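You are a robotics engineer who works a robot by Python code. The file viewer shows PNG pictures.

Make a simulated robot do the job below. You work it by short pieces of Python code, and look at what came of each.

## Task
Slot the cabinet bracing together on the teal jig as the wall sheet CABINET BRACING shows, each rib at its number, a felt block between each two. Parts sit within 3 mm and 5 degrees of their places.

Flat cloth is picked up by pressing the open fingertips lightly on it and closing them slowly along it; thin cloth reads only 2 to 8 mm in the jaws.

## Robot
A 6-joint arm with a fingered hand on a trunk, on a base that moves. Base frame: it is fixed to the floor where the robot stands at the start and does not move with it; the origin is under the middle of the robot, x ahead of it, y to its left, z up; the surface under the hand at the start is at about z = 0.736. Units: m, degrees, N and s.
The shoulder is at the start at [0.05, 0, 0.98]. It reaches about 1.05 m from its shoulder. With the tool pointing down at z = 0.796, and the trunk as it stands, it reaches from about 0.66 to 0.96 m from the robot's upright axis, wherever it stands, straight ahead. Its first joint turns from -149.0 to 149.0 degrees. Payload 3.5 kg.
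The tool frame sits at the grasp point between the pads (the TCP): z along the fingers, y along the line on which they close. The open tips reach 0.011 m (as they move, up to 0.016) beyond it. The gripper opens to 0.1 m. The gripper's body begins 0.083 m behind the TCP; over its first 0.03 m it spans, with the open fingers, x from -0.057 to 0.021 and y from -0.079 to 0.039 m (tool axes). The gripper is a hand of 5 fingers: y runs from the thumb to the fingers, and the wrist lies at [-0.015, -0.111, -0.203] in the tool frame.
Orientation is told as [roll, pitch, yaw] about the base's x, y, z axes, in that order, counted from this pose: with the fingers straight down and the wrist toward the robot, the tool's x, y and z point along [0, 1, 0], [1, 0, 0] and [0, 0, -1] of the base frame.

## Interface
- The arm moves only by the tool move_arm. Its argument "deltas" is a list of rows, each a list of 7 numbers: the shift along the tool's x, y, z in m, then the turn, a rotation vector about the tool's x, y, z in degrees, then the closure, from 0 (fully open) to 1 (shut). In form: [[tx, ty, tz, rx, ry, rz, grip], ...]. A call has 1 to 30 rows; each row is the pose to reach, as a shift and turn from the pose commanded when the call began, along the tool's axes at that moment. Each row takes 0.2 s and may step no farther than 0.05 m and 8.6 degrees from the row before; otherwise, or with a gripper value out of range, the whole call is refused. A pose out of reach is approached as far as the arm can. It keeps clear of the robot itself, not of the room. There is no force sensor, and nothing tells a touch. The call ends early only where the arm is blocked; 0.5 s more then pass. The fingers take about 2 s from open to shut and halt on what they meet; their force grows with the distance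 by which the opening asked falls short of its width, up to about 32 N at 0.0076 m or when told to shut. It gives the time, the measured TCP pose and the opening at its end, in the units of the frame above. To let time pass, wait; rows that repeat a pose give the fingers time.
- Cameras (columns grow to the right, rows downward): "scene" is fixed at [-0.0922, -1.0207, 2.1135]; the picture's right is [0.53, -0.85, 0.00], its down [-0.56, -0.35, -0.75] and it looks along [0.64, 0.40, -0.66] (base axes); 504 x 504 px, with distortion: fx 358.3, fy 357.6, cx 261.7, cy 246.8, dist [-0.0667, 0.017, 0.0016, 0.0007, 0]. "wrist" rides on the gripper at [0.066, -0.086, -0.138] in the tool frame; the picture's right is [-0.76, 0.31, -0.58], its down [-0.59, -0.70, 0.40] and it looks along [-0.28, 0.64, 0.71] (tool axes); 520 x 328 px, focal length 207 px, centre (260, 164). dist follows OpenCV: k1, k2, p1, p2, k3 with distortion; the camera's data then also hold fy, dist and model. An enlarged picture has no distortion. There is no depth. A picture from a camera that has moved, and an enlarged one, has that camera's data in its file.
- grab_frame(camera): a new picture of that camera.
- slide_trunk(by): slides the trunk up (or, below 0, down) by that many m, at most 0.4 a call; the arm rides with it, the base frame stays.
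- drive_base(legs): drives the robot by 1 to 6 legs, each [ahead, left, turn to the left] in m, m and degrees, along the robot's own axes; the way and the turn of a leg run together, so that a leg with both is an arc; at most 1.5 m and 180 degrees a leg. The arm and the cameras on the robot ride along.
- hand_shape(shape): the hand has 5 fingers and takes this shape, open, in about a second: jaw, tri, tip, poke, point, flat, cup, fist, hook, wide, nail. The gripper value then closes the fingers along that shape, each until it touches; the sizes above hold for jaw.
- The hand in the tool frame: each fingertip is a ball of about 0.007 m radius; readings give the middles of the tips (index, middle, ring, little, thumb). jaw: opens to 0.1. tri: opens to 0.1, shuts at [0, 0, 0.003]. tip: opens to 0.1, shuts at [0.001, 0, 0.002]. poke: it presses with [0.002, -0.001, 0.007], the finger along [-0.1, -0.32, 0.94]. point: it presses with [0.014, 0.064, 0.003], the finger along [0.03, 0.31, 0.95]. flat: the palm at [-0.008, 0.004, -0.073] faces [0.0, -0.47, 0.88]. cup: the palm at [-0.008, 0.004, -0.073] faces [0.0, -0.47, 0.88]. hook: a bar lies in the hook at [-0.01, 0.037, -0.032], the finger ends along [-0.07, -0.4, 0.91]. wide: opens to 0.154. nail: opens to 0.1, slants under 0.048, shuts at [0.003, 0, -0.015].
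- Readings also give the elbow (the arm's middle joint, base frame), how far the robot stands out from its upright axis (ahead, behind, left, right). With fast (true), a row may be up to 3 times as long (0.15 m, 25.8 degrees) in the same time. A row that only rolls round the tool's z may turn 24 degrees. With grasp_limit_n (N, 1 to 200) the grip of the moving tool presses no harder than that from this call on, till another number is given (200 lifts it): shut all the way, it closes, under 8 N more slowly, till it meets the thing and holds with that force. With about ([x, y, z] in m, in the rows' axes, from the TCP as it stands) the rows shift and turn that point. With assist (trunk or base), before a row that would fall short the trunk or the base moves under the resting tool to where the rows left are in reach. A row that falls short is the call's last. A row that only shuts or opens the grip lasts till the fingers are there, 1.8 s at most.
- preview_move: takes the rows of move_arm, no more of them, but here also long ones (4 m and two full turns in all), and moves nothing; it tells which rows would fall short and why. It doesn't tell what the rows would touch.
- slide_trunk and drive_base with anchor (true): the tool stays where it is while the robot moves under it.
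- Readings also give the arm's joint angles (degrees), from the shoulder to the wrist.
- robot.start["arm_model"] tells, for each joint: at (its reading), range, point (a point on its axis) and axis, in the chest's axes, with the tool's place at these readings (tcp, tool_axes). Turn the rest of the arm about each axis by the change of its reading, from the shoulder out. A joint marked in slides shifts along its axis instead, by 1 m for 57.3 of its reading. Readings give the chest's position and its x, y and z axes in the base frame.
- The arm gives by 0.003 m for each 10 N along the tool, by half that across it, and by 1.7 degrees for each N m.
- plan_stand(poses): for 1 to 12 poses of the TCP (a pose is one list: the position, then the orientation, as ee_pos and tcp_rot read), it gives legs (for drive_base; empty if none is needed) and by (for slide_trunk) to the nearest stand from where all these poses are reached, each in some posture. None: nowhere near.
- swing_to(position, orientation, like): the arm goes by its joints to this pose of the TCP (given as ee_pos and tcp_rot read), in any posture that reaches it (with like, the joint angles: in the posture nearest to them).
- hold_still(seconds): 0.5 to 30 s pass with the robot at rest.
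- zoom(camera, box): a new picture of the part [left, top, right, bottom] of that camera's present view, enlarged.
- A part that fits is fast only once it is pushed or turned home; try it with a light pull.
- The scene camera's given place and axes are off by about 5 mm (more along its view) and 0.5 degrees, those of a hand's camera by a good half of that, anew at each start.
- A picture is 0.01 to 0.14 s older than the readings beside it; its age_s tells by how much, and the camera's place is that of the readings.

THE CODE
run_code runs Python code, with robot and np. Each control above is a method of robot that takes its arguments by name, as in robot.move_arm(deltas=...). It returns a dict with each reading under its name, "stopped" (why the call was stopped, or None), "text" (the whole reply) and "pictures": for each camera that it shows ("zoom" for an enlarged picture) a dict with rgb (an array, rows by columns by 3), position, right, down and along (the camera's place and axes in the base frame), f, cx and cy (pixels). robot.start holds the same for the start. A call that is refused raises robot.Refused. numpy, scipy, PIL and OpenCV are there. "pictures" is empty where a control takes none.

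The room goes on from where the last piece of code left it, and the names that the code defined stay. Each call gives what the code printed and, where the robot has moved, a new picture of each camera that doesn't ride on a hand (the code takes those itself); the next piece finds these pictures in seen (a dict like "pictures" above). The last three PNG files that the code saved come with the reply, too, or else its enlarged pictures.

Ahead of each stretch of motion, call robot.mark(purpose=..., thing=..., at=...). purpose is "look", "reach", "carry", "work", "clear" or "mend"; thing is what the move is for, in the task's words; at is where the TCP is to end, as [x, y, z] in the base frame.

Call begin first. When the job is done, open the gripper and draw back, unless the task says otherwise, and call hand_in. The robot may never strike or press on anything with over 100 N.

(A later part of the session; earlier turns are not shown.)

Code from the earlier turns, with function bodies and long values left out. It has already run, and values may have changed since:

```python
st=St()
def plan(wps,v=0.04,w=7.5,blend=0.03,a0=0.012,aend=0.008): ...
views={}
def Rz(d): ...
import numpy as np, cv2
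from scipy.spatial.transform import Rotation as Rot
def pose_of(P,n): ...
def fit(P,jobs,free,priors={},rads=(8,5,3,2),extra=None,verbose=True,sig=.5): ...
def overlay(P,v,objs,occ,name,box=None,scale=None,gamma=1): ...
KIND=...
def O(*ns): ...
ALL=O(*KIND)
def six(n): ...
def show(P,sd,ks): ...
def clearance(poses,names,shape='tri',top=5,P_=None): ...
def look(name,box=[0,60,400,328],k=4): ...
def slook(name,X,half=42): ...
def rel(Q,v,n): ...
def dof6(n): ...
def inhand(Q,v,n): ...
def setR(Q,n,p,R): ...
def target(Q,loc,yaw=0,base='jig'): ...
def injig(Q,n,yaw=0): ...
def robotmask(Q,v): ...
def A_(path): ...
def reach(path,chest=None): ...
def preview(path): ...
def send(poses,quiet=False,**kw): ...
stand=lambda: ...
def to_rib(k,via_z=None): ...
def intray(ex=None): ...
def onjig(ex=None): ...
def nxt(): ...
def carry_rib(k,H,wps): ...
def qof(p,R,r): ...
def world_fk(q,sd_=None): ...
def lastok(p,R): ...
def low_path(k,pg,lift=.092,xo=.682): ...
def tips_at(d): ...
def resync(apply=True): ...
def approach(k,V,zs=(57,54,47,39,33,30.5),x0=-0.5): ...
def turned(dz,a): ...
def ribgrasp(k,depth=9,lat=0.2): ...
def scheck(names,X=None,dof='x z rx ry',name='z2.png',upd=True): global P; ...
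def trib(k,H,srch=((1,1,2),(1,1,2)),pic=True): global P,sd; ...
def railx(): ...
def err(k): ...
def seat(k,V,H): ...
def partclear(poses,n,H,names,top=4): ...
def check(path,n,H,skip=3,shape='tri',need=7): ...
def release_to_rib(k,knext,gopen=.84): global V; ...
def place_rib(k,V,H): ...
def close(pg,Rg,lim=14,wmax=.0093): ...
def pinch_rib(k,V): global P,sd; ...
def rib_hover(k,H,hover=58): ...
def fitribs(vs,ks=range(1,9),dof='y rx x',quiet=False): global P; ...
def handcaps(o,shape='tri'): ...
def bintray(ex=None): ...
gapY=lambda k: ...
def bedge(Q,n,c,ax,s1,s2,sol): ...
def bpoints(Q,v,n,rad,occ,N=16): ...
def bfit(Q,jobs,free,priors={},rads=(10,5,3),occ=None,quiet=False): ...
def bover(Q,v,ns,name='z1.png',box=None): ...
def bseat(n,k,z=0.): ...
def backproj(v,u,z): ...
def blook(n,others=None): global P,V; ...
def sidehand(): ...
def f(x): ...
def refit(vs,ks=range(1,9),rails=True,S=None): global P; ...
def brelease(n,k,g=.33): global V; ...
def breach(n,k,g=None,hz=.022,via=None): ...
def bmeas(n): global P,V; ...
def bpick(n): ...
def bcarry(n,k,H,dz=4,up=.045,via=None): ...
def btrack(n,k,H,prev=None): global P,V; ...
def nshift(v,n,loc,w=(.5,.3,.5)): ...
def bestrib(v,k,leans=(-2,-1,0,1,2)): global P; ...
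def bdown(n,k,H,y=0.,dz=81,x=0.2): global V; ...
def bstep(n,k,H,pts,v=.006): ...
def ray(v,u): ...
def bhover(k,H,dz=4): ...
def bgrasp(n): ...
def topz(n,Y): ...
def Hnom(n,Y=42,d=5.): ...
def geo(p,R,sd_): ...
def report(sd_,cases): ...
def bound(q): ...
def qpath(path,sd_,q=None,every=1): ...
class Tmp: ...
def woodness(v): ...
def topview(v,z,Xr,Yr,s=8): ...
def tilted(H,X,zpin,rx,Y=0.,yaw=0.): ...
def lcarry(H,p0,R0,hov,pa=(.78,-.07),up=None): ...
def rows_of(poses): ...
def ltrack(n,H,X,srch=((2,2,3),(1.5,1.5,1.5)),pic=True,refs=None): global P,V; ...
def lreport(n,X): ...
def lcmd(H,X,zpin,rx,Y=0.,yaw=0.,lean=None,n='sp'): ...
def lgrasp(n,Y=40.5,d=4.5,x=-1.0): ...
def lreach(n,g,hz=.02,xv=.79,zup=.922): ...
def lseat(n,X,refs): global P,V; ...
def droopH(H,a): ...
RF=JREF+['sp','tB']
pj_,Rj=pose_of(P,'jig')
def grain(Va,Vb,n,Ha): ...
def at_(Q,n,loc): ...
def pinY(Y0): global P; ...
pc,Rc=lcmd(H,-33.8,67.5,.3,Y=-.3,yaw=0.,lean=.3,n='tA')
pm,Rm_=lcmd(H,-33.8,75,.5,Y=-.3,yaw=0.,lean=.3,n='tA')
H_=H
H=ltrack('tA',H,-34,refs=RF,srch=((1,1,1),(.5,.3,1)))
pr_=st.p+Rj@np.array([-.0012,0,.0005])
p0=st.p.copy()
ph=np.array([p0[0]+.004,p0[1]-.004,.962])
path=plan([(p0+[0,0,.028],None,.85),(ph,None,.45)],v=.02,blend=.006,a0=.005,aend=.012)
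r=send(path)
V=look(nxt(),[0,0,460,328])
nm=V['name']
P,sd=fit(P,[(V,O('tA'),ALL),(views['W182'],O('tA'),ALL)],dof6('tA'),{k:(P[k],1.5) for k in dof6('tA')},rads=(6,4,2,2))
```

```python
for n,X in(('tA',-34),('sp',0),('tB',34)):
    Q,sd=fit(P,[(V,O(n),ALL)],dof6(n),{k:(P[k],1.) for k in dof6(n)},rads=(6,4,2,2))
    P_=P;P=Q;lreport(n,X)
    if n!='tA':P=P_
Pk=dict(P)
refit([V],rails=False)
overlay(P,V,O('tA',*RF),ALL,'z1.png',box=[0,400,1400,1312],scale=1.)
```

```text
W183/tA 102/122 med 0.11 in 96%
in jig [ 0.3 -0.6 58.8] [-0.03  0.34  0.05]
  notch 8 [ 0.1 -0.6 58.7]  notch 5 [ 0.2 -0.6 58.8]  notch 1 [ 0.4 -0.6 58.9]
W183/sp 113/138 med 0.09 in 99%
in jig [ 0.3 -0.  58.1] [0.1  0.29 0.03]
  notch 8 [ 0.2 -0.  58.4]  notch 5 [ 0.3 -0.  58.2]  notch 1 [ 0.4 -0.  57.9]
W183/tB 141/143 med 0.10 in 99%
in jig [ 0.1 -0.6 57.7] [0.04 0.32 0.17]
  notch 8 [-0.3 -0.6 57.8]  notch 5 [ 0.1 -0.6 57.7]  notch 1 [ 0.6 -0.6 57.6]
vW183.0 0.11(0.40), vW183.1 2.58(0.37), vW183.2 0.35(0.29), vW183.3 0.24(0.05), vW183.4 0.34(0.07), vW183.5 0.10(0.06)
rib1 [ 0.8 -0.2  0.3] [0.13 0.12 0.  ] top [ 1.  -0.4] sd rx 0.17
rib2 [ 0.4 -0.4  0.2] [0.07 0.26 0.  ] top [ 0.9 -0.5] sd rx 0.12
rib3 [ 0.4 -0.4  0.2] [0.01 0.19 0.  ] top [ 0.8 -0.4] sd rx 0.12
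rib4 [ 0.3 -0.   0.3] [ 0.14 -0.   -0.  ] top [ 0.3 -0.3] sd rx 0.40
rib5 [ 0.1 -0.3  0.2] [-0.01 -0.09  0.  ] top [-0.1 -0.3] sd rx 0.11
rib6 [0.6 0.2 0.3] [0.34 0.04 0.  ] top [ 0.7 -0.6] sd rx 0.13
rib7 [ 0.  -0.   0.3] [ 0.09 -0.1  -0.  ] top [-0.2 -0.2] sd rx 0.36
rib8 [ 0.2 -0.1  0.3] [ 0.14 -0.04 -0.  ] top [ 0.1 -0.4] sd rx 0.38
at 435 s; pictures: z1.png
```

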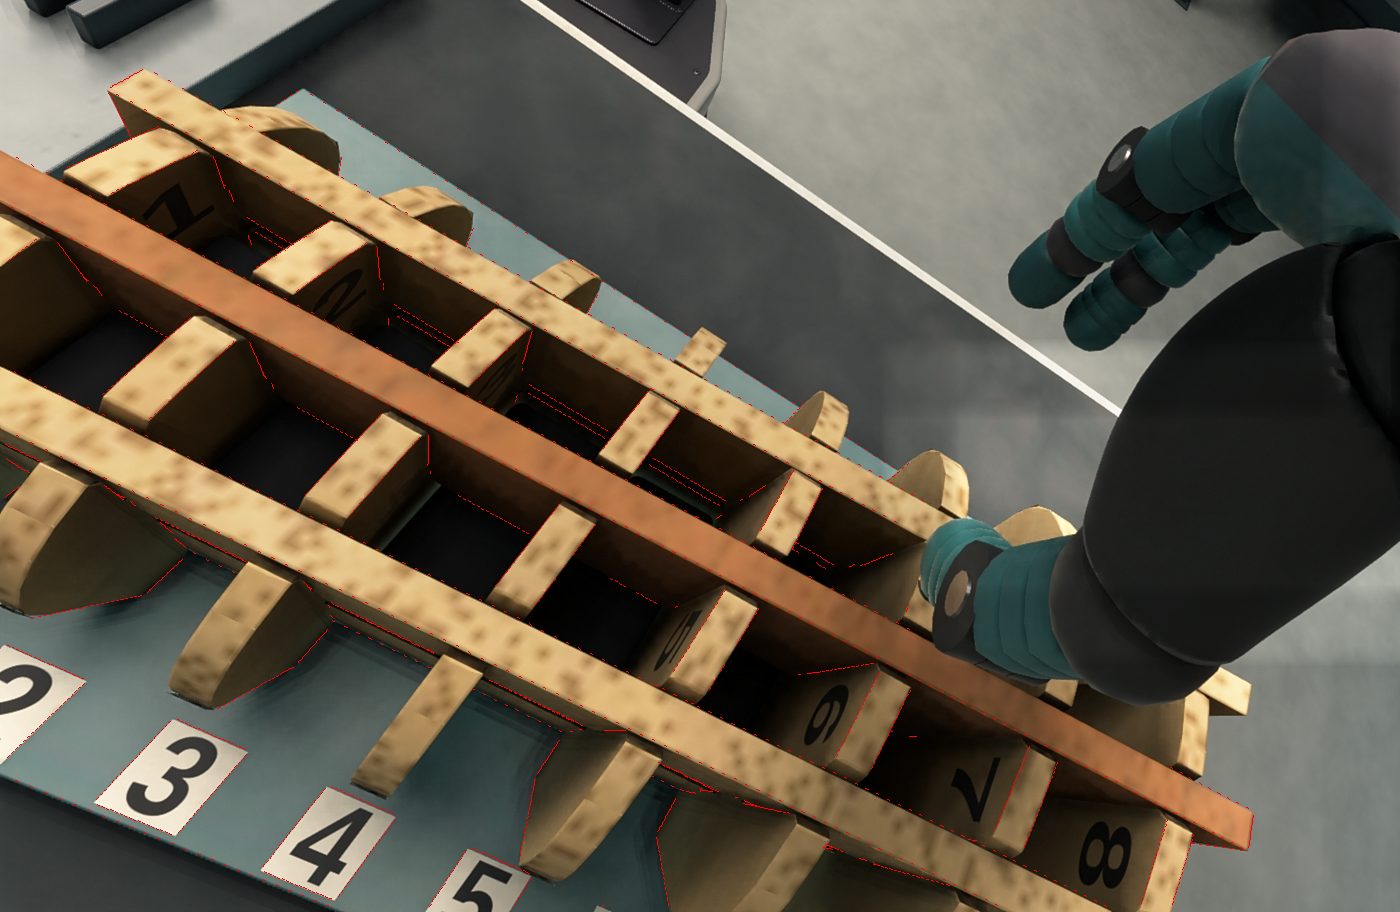

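```python
for pe,a in(((.55,.27,1.02),35),((.56,.24,1.02),45),((.53,.27,1.03),50)):
    path=plan([(np.array(pe),Rz(-a)@st.R,0.)],v=.035,w=7.5,a0=.01,aend=.012)
    print(pe,a,len(path));qpath(path,stand(),every=20);reach(path);preview(path)
    clearance(A_(path),list(KIND),top=2)
```

```text
(0.55, 0.27, 1.02) 35 7
0 [0.657 0.327 0.965] yaw 172 [ -38.5   86.6    0.    16.    26.4 -112.5 -128.4] zone 18
6 [0.55 0.27 1.02] yaw 139 [-36.8  91.    0.    6.3  35.6 -99.7 -98.3] zone -1
boom 0.590..0.760 (0.480..0.811), wrist bend 100..112 (115)
would fall short: row 6, 7 (row 6: the arm would meet the robot's body; short by 0.01 m and 2.0 degrees; no clear posture reaches the last pose from here; it does with the base 0.0 m ahead and 0.1 to the left; it does with the tool turned by [15.0, 1.0, 0.0] degrees about the base axes; with assist the robot looks for a place from which the rows are in reach)
clear mm: [('sp', 'thumb', 67.9), ('rib6', 'thumb', 68.4)]
(0.56, 0.24, 1.02) 45 8
0 [0.659 0.326 0.965] yaw 172 [ -38.4   86.6    0.    16.1   26.4 -112.5 -128.4] zone 18
7 [0.56 0.24 1.02] yaw 129 [-33.1  91.1   0.    4.8  36.2 -96.  -93.1] zone -3
boom 0.563..0.760 (0.480..0.811), wrist bend 96..112 (115)
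would fall short: row 7, 8 (row 7: the arm would meet the robot's body; short by 0.021 m and 6.0 degrees; no clear posture reaches the last pose from here; it does with the base 0.0 m ahead and 0.2 to the left; it does with the tool turned by [15.0, -2.0, 0.0] degrees about the base axes; with assist the robot looks for a place from which the rows are in reach)
clear mm: [('sp', 'thumb', 67.5), ('rib6', 'thumb', 68.2)]
(0.53, 0.27, 1.03) 50 9
0 [0.658 0.328 0.965] yaw 172 [ -38.5   86.6    0.    16.1   26.4 -112.4 -128.3] zone 18
8 [0.53 0.27 1.03] yaw 124 [-37.2  92.1   0.    3.8  36.5 -91.5 -85.1] zone -5
boom 0.546..0.761 (0.480..0.811), wrist bend 92..112 (115)
would fall short: row 6, 7, 8, 9 (row 6: the arm would meet the robot's body; short by 0.004 m and 1.0 degrees; no clear posture reaches the last pose from here; it does with the base 0.0 m ahead and -0.1 to the left; it does with the tool turned by [15.0, -3.0, 0.0] degrees about the base axes; with assist the robot looks for a place from which the rows are in reach)
clear mm: [('sp', 'thumb', 67.3), ('rib6', 'thumb', 67.6)]
at 435 s; pictures: scene
```

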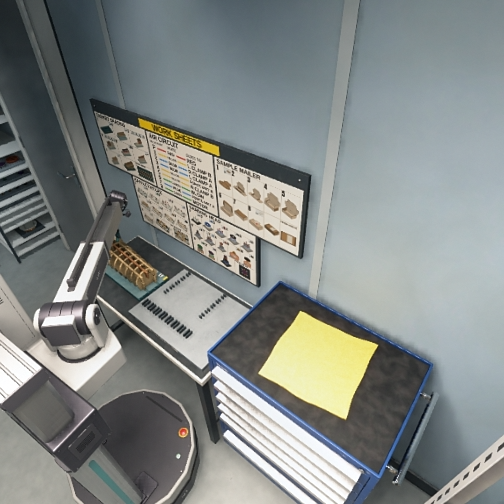

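```python
S=slook('Sfin',np.array([.691,.289,.81]),half=42)
print(S['rgb'].shape)
robotmask(P,S)
names=['jig','r1','r2','sp','tA','tB']+['rib%d'%k for k in range(1,9)]
overlay(P,S,O(*names),ALL,'z1.png',box=[0,0,S['rgb'].shape[1],S['rgb'].shape[0]],scale=1100/S['rgb'].shape[1])
from PIL import Image
Image.fromarray(S['rgb']).resize((1100,int(1100*S['rgb'].shape[0]/S['rgb'].shape[1])),Image.LANCZOS).save('z2.png')
for pe,a in(((.72,.14,1.02),65),((.70,.2,1.02),50)):
    path=plan([(np.array(pe),Rz(-a)@st.R,0.)],v=.04,w=7.5,a0=.01,aend=.012)
    print(pe,a,len(path));qpath(path,stand(),every=20);reach(path);preview(path)
    clearance(A_(path[-1:]),list(KIND),top=2)
```

```text
(504, 504, 3)
(0.72, 0.14, 1.02) 65 11
0 [0.665 0.325 0.964] yaw 172 [ -38.1   86.5    0.    16.3   26.1 -112.7 -129. ] zone 18
10 [0.72 0.14 1.02] yaw 109 [-16.9  91.    0.    8.6  36.4 -93.7 -90.1] zone -3
boom 0.630..0.765 (0.480..0.811), wrist bend 94..113 (115)
would fall short: row 9, 10, 11 (row 9: the arm would meet the robot's body; short by 0.024 m and 7.0 degrees; no clear posture reaches the last pose from here; it does with the base 0.0 m ahead and -0.1 to the left; it does with the tool turned by [13.0, -7.0, 0.0] degrees about the base axes; with assist the robot looks for a place from which the rows are in reach)
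clear mm: [('rib3', 'middle', 139.1), ('rib3', 'index', 139.7)]
(0.7, 0.2, 1.02) 50 9
0 [0.665 0.326 0.964] yaw 172 [ -38.1   86.6    0.    16.4   26.1 -112.7 -128.9] zone 18
8 [0.7  0.2  1.02] yaw 124 [-23.3  90.9   0.   10.3  35.8 -98.7 -97.1] zone -2
boom 0.659..0.765 (0.480..0.811), wrist bend 99..113 (115)
would fall short: row 8, 9 (row 8: the arm would meet the robot's body; short by 0.015 m and 5.0 degrees; no clear posture reaches the last pose from here; it does with the base 0.0 m ahead and 0.2 to the left; it does with the tool turned by [15.0, -3.0, 0.0] degrees about the base axes; with assist the robot looks for a place from which the rows are in reach)
clear mm: [('rib4', 'middle', 130.1), ('sp', 'middle', 130.8)]
at 435 s; pictures: scene, z1.png, z2.png
```

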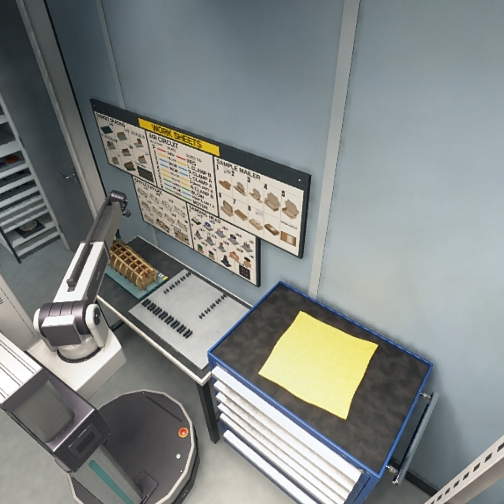

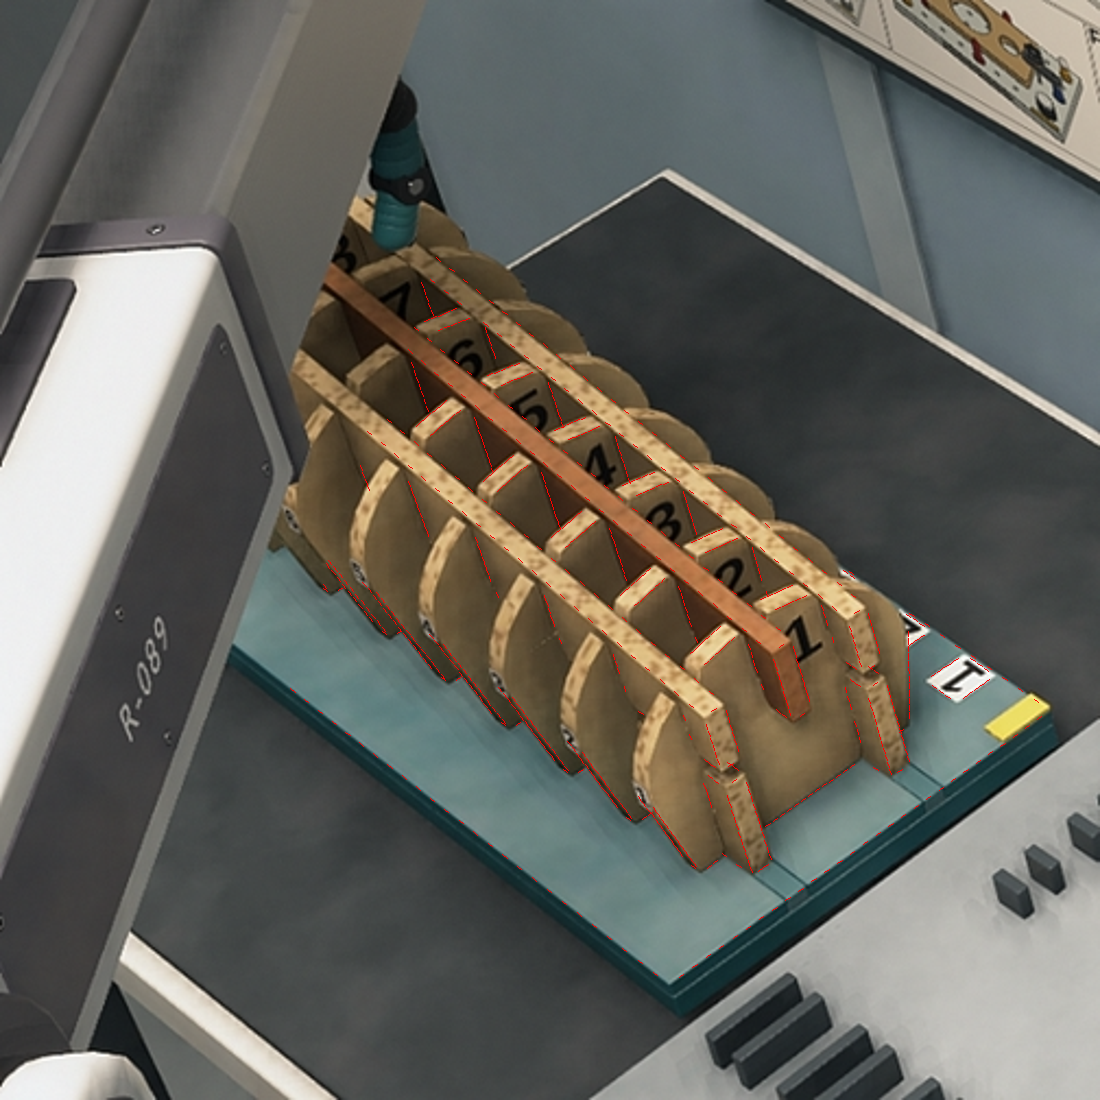

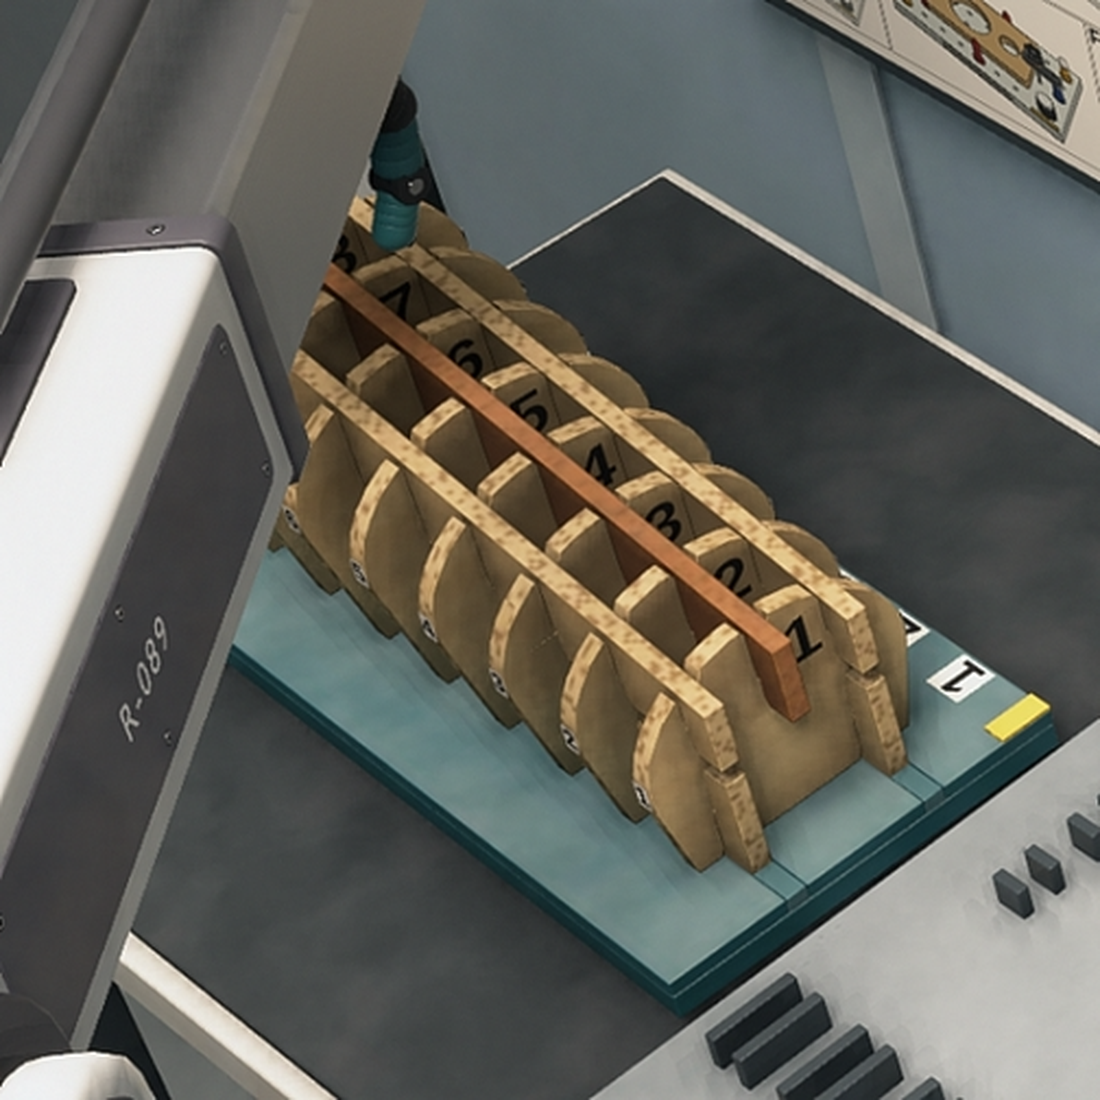

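```python
pe=np.array([.745,.03,.972])
path=plan([(pe,Rz(-70)@st.R,0.)],v=.04,w=7.5,a0=.01,aend=.012)
print(len(path));qpath(path,stand(),every=3);reach(path);preview(path)
clearance(A_(path),list(KIND),top=2);clearance(A_(path[-1:]),list(KIND),top=2)
robot.mark(purpose='clear',thing='cabinet bracing',at=[float(x) for x in pe])
r=send(path)
Vf=look(nxt(),[0,0,520,328],3)
Image.fromarray(Vf['rgb']).save('z1.png')
z=robot.zoom(camera='scene',box=[85,95,175,185])['pictures']['zoom']['rgb']
Image.fromarray(z).resize((1100,1100),Image.LANCZOS).save('z2.png')
```

```text
12
0 [0.665 0.323 0.962] yaw 172 [ -37.9   86.4    0.    16.3   26.  -112.7 -129.2] zone 19
3 [0.686 0.245 0.965] yaw 154 [ -29.9   86.4    0.    13.6   29.9 -107.9 -119.9] zone 14
6 [0.712 0.153 0.968] yaw 132 [ -19.8   86.4    0.    10.8   33.2 -101.9 -109.8] zone 8
9 [0.737 0.06  0.971] yaw 111 [  -9.6   86.5    0.     8.8   35.4  -95.6 -100.3] zone 5
11 [0.745 0.03  0.972] yaw 104 [ -6.3  86.6   0.    8.3  35.8 -93.4 -97.2] zone 4
boom 0.625..0.764 (0.480..0.811), wrist bend 93..113 (115)
every row is in reach
clear mm: [('sp', 'thumb', 65.4), ('rib6', 'thumb', 66.5)]
clear mm: [('tB', 'index', 116.9), ('tB', 'middle', 118.0)]
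t 437.6 pos [0.7434, 0.0303, 0.9722] rot [1.8, 0.4, 103.7] w 0.0998 q [-6.0, 86.6, 0.0, 8.3, 36.1, -93.3, -97.3] chest [0.1209, -0.1342, 1.2132] stopped None
   meas-cmd mm [-1.6  0.3  0.2] deg [ 0.11 -0.13 -0.05]
at 438 s; pictures: scene, z1.png, z2.png
```

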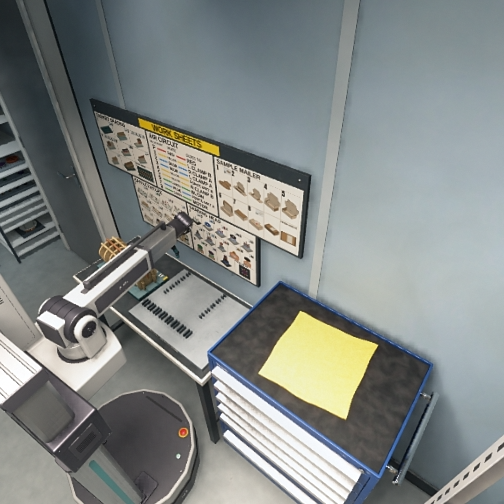

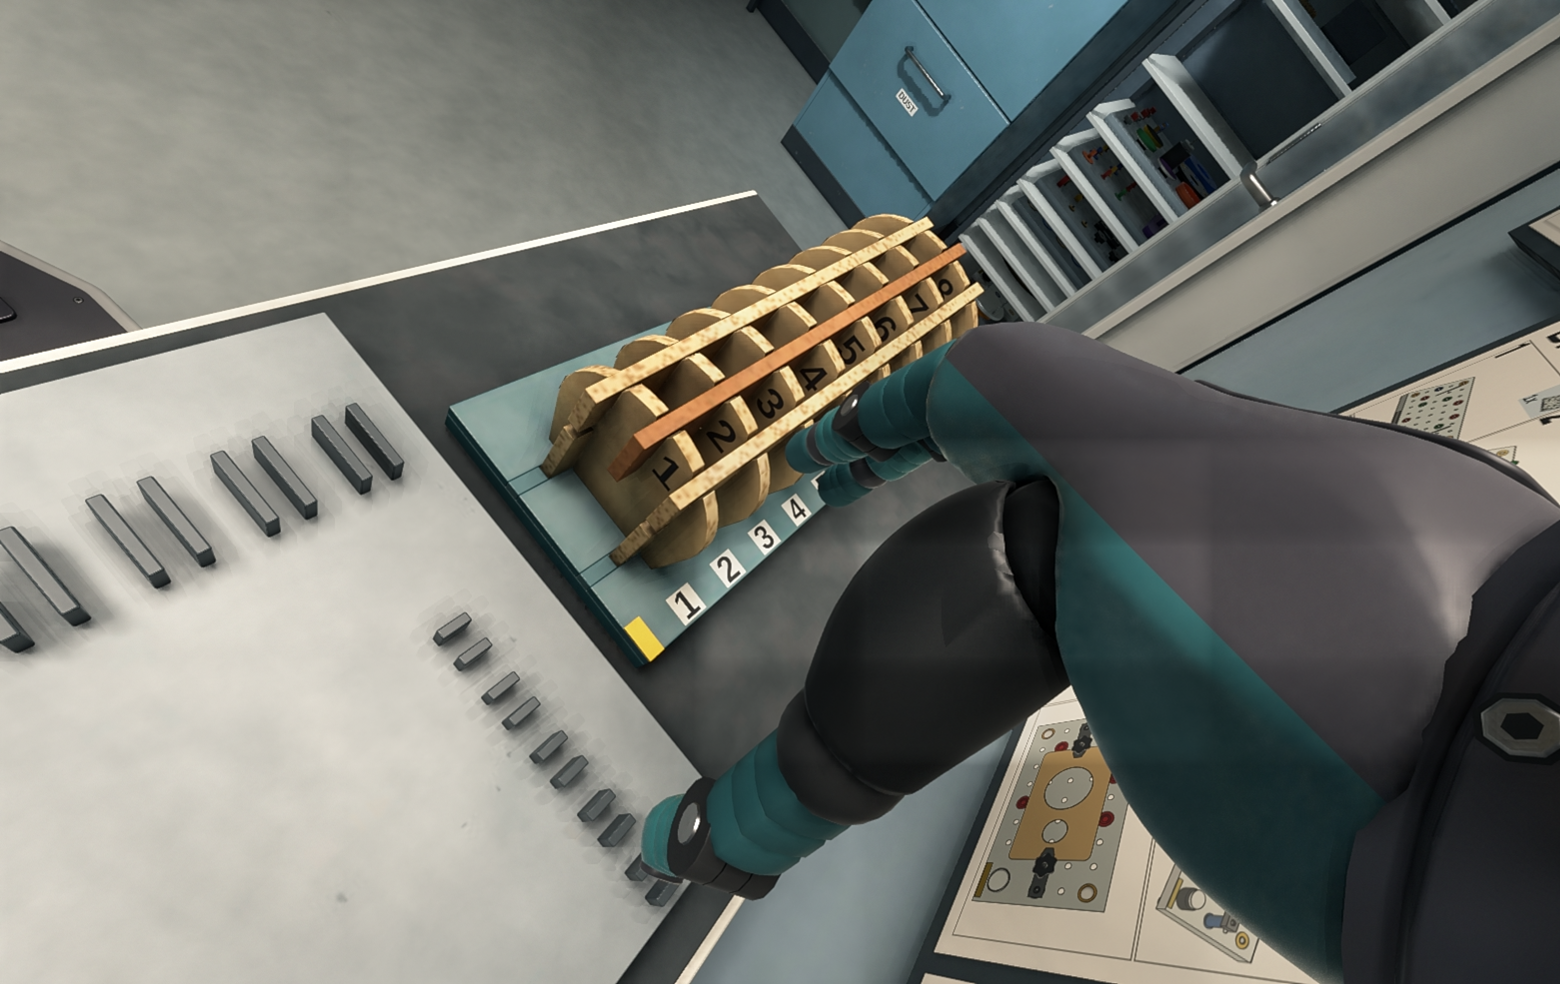

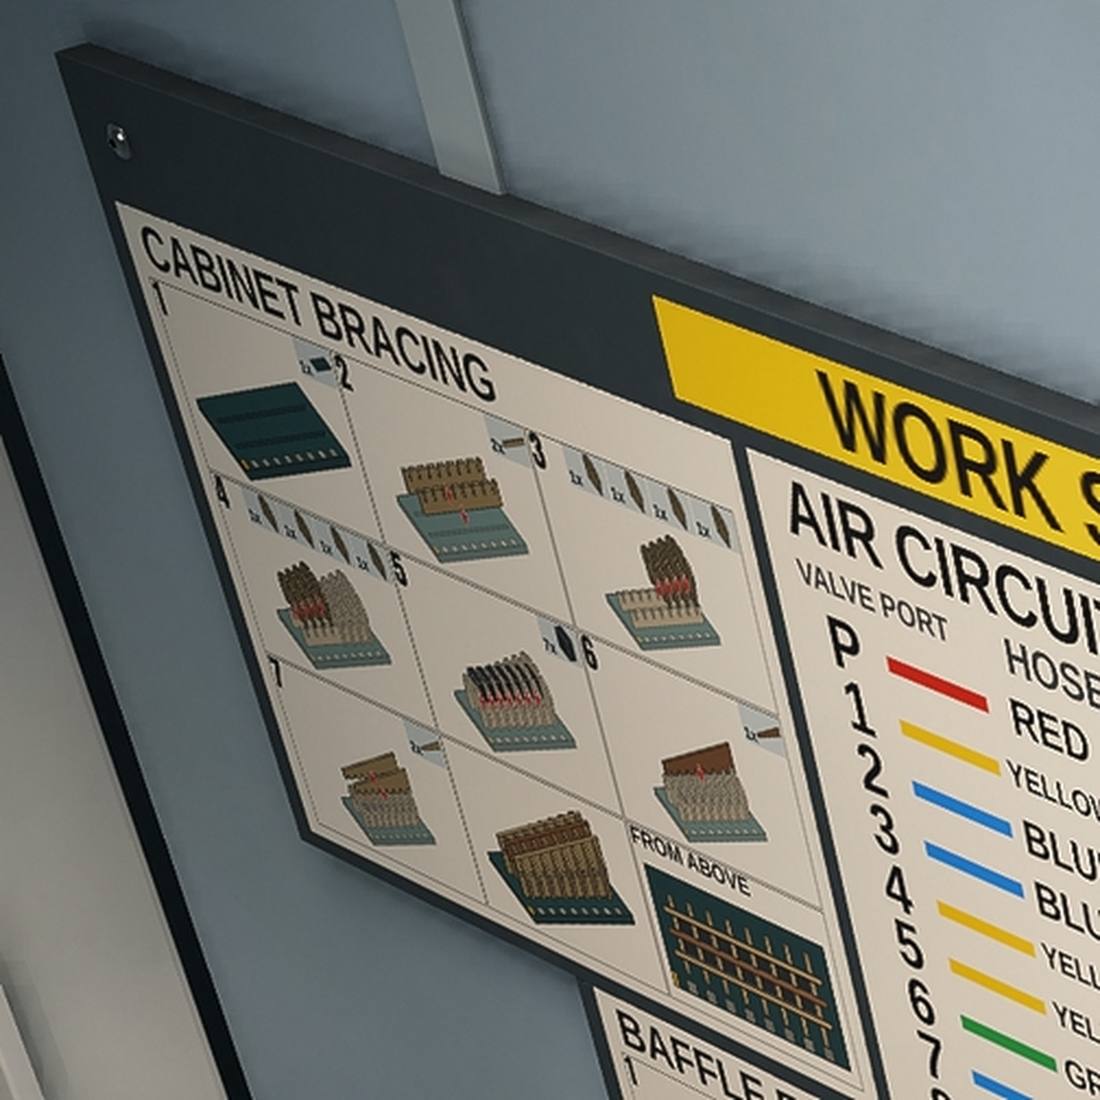

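```python
V=look(nxt(),[120,50,360,240],5);nm=V['name']
P,sd=fit(P,[(V,O(*RF,'tA'),ALL)],six('v'+nm),{k:(0,1.5 if i<3 else .25) for i,k in enumerate(six('v'+nm))},rads=(12,8,4,2),verbose=False);show(P,sd,six('v'+nm))
V183=views['W183']
for n,X in(('tA',-34),('sp',0),('tB',34)):
    P,sd=fit(P,[(V,O(n),ALL),(V183,O(n),ALL)],dof6(n),{k:(P[k],1.) for k in dof6(n)},rads=(6,4,2,2));lreport(n,X)
refit([V,V183],rails=True)
for b in ['b%d'%i for i in range(7)]: print(b,*[x.round(1) for x in injig(P,b)])
overlay(P,V,O('tA',*RF),ALL,'z1.png',box=[0,0,V['rgb'].shape[1],V['rgb'].shape[0]],scale=1.)
```

```text
vW185.0 0.67(0.31), vW185.1 1.91(0.26), vW185.2 1.42(0.15), vW185.3 0.12(0.04), vW185.4 -0.11(0.04), vW185.5 0.33(0.02)
W185/tA 81/85 med 0.28 in 94%; W183/tA 100/121 med 0.18 in 96%
in jig [ 0.1 -0.7 57.7] [-0.22  0.29  0.13]
  notch 8 [-0.2 -0.7 57.2]  notch 5 [ 0.1 -0.7 57.7]  notch 1 [ 0.4 -0.7 58.3]
W185/sp 89/89 med 0.59 in 85%; W183/sp 114/138 med 0.14 in 99%
in jig [ 0.4  0.2 57.6] [-0.01  0.29  0.04]
  notch 8 [ 0.3  0.2 57.5]  notch 5 [ 0.4  0.2 57.6]  notch 1 [ 0.5  0.2 57.6]
W185/tB 75/75 med 0.68 in 83%; W183/tB 143/144 med 0.14 in 99%
in jig [ 0.2 -0.4 57.8] [-0.09  0.38  0.18]
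  notch 8 [-0.2 -0.4 57.6]  notch 5 [ 0.2 -0.4 57.8]  notch 1 [ 0.7 -0.4 58. ]
vW185.0 -0.26(0.46), vW185.1 0.52(0.47), vW185.2 0.96(0.24), vW185.3 -0.01(0.06), vW185.4 0.02(0.06), vW185.5 0.09(0.04)
vW183.0 1.27(0.38), vW183.1 0.69(0.40), vW183.2 1.60(0.30), vW183.3 -0.03(0.06), vW183.4 0.08(0.07), vW183.5 -0.03(0.05)
rib1 [ 0.4 -0.3  0.4] [ 0.05 -0.07 -0.  ] top [ 0.3 -0.4] sd rx 0.11
rib2 [ 0.3 -0.3  0.4] [ 0.08 -0.16 -0.  ] top [-0.  -0.5] sd rx 0.11
rib3 [ 0.1 -0.2  0.4] [ 0.06 -0.38 -0.  ] top [-0.7 -0.3] sd rx 0.11
rib4 [-1.  -0.3  0.4] [ 0.   -0.28 -0.  ] top [-1.6 -0.3] sd rx 0.33
rib5 [-0.3 -0.3  0.3] [-0.01 -0.32  0.  ] top [-1.  -0.3] sd rx 0.11
rib6 [-0.1 -0.3  0.4] [ 0.12 -0.32 -0.  ] top [-0.9 -0.6] sd rx 0.15
rib7 [-1.  -0.1  0.3] [ 0.   -0.29 -0.  ] top [-1.7 -0.1] sd rx 0.36
rib8 [-1.  -0.1  0.4] [ 0.07 -0.35 -0.  ] top [-1.9 -0.3] sd rx 0.36
r1 [34.02 -0.52 -7.8 ] [ 0.02 -0.33  0.16]
r2 [-34.07   0.01  -7.7 ] [0.   0.09 0.  ]
b0 [ 0.1 42.   0. ] [ 0.   0.  -1.3]
b1 [   1.4 -127.4    0. ] [0.  0.  0.1]
b2 [ -2.3 126.6   0. ] [0.  0.  0.1]
b3 [ 1. 84.  0.] [ 0.  0. -3.]
b4 [  1.  -83.5   0. ] [ 0.   0.  -0.8]
b5 [  0.7 -40.3   0. ] [ 0.   0.  -0.3]
b6 [ 1.4 -0.5  0. ] [0.  0.  1.2]
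at 438 s; pictures: z1.png
```

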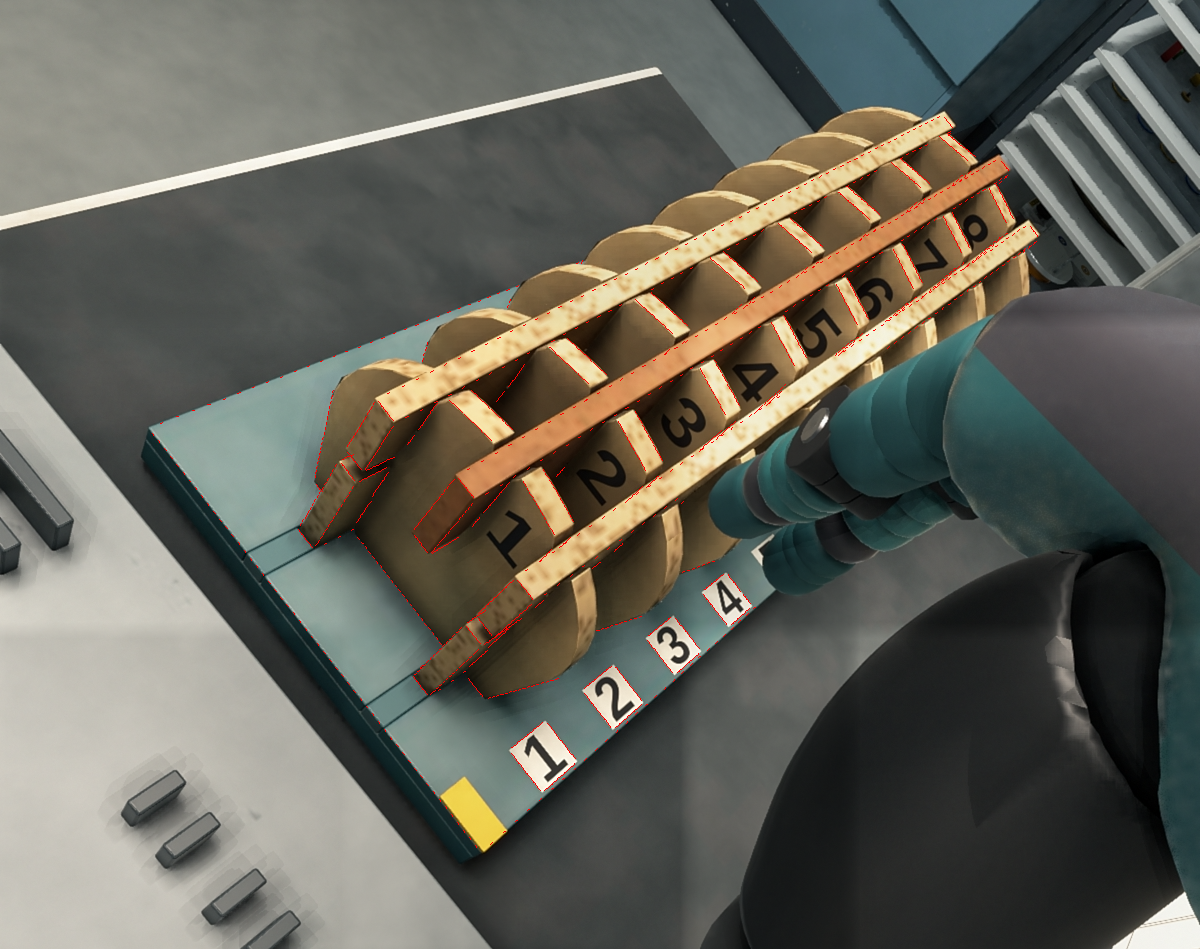

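Request:
hand_in()

```text
Handed in.
```

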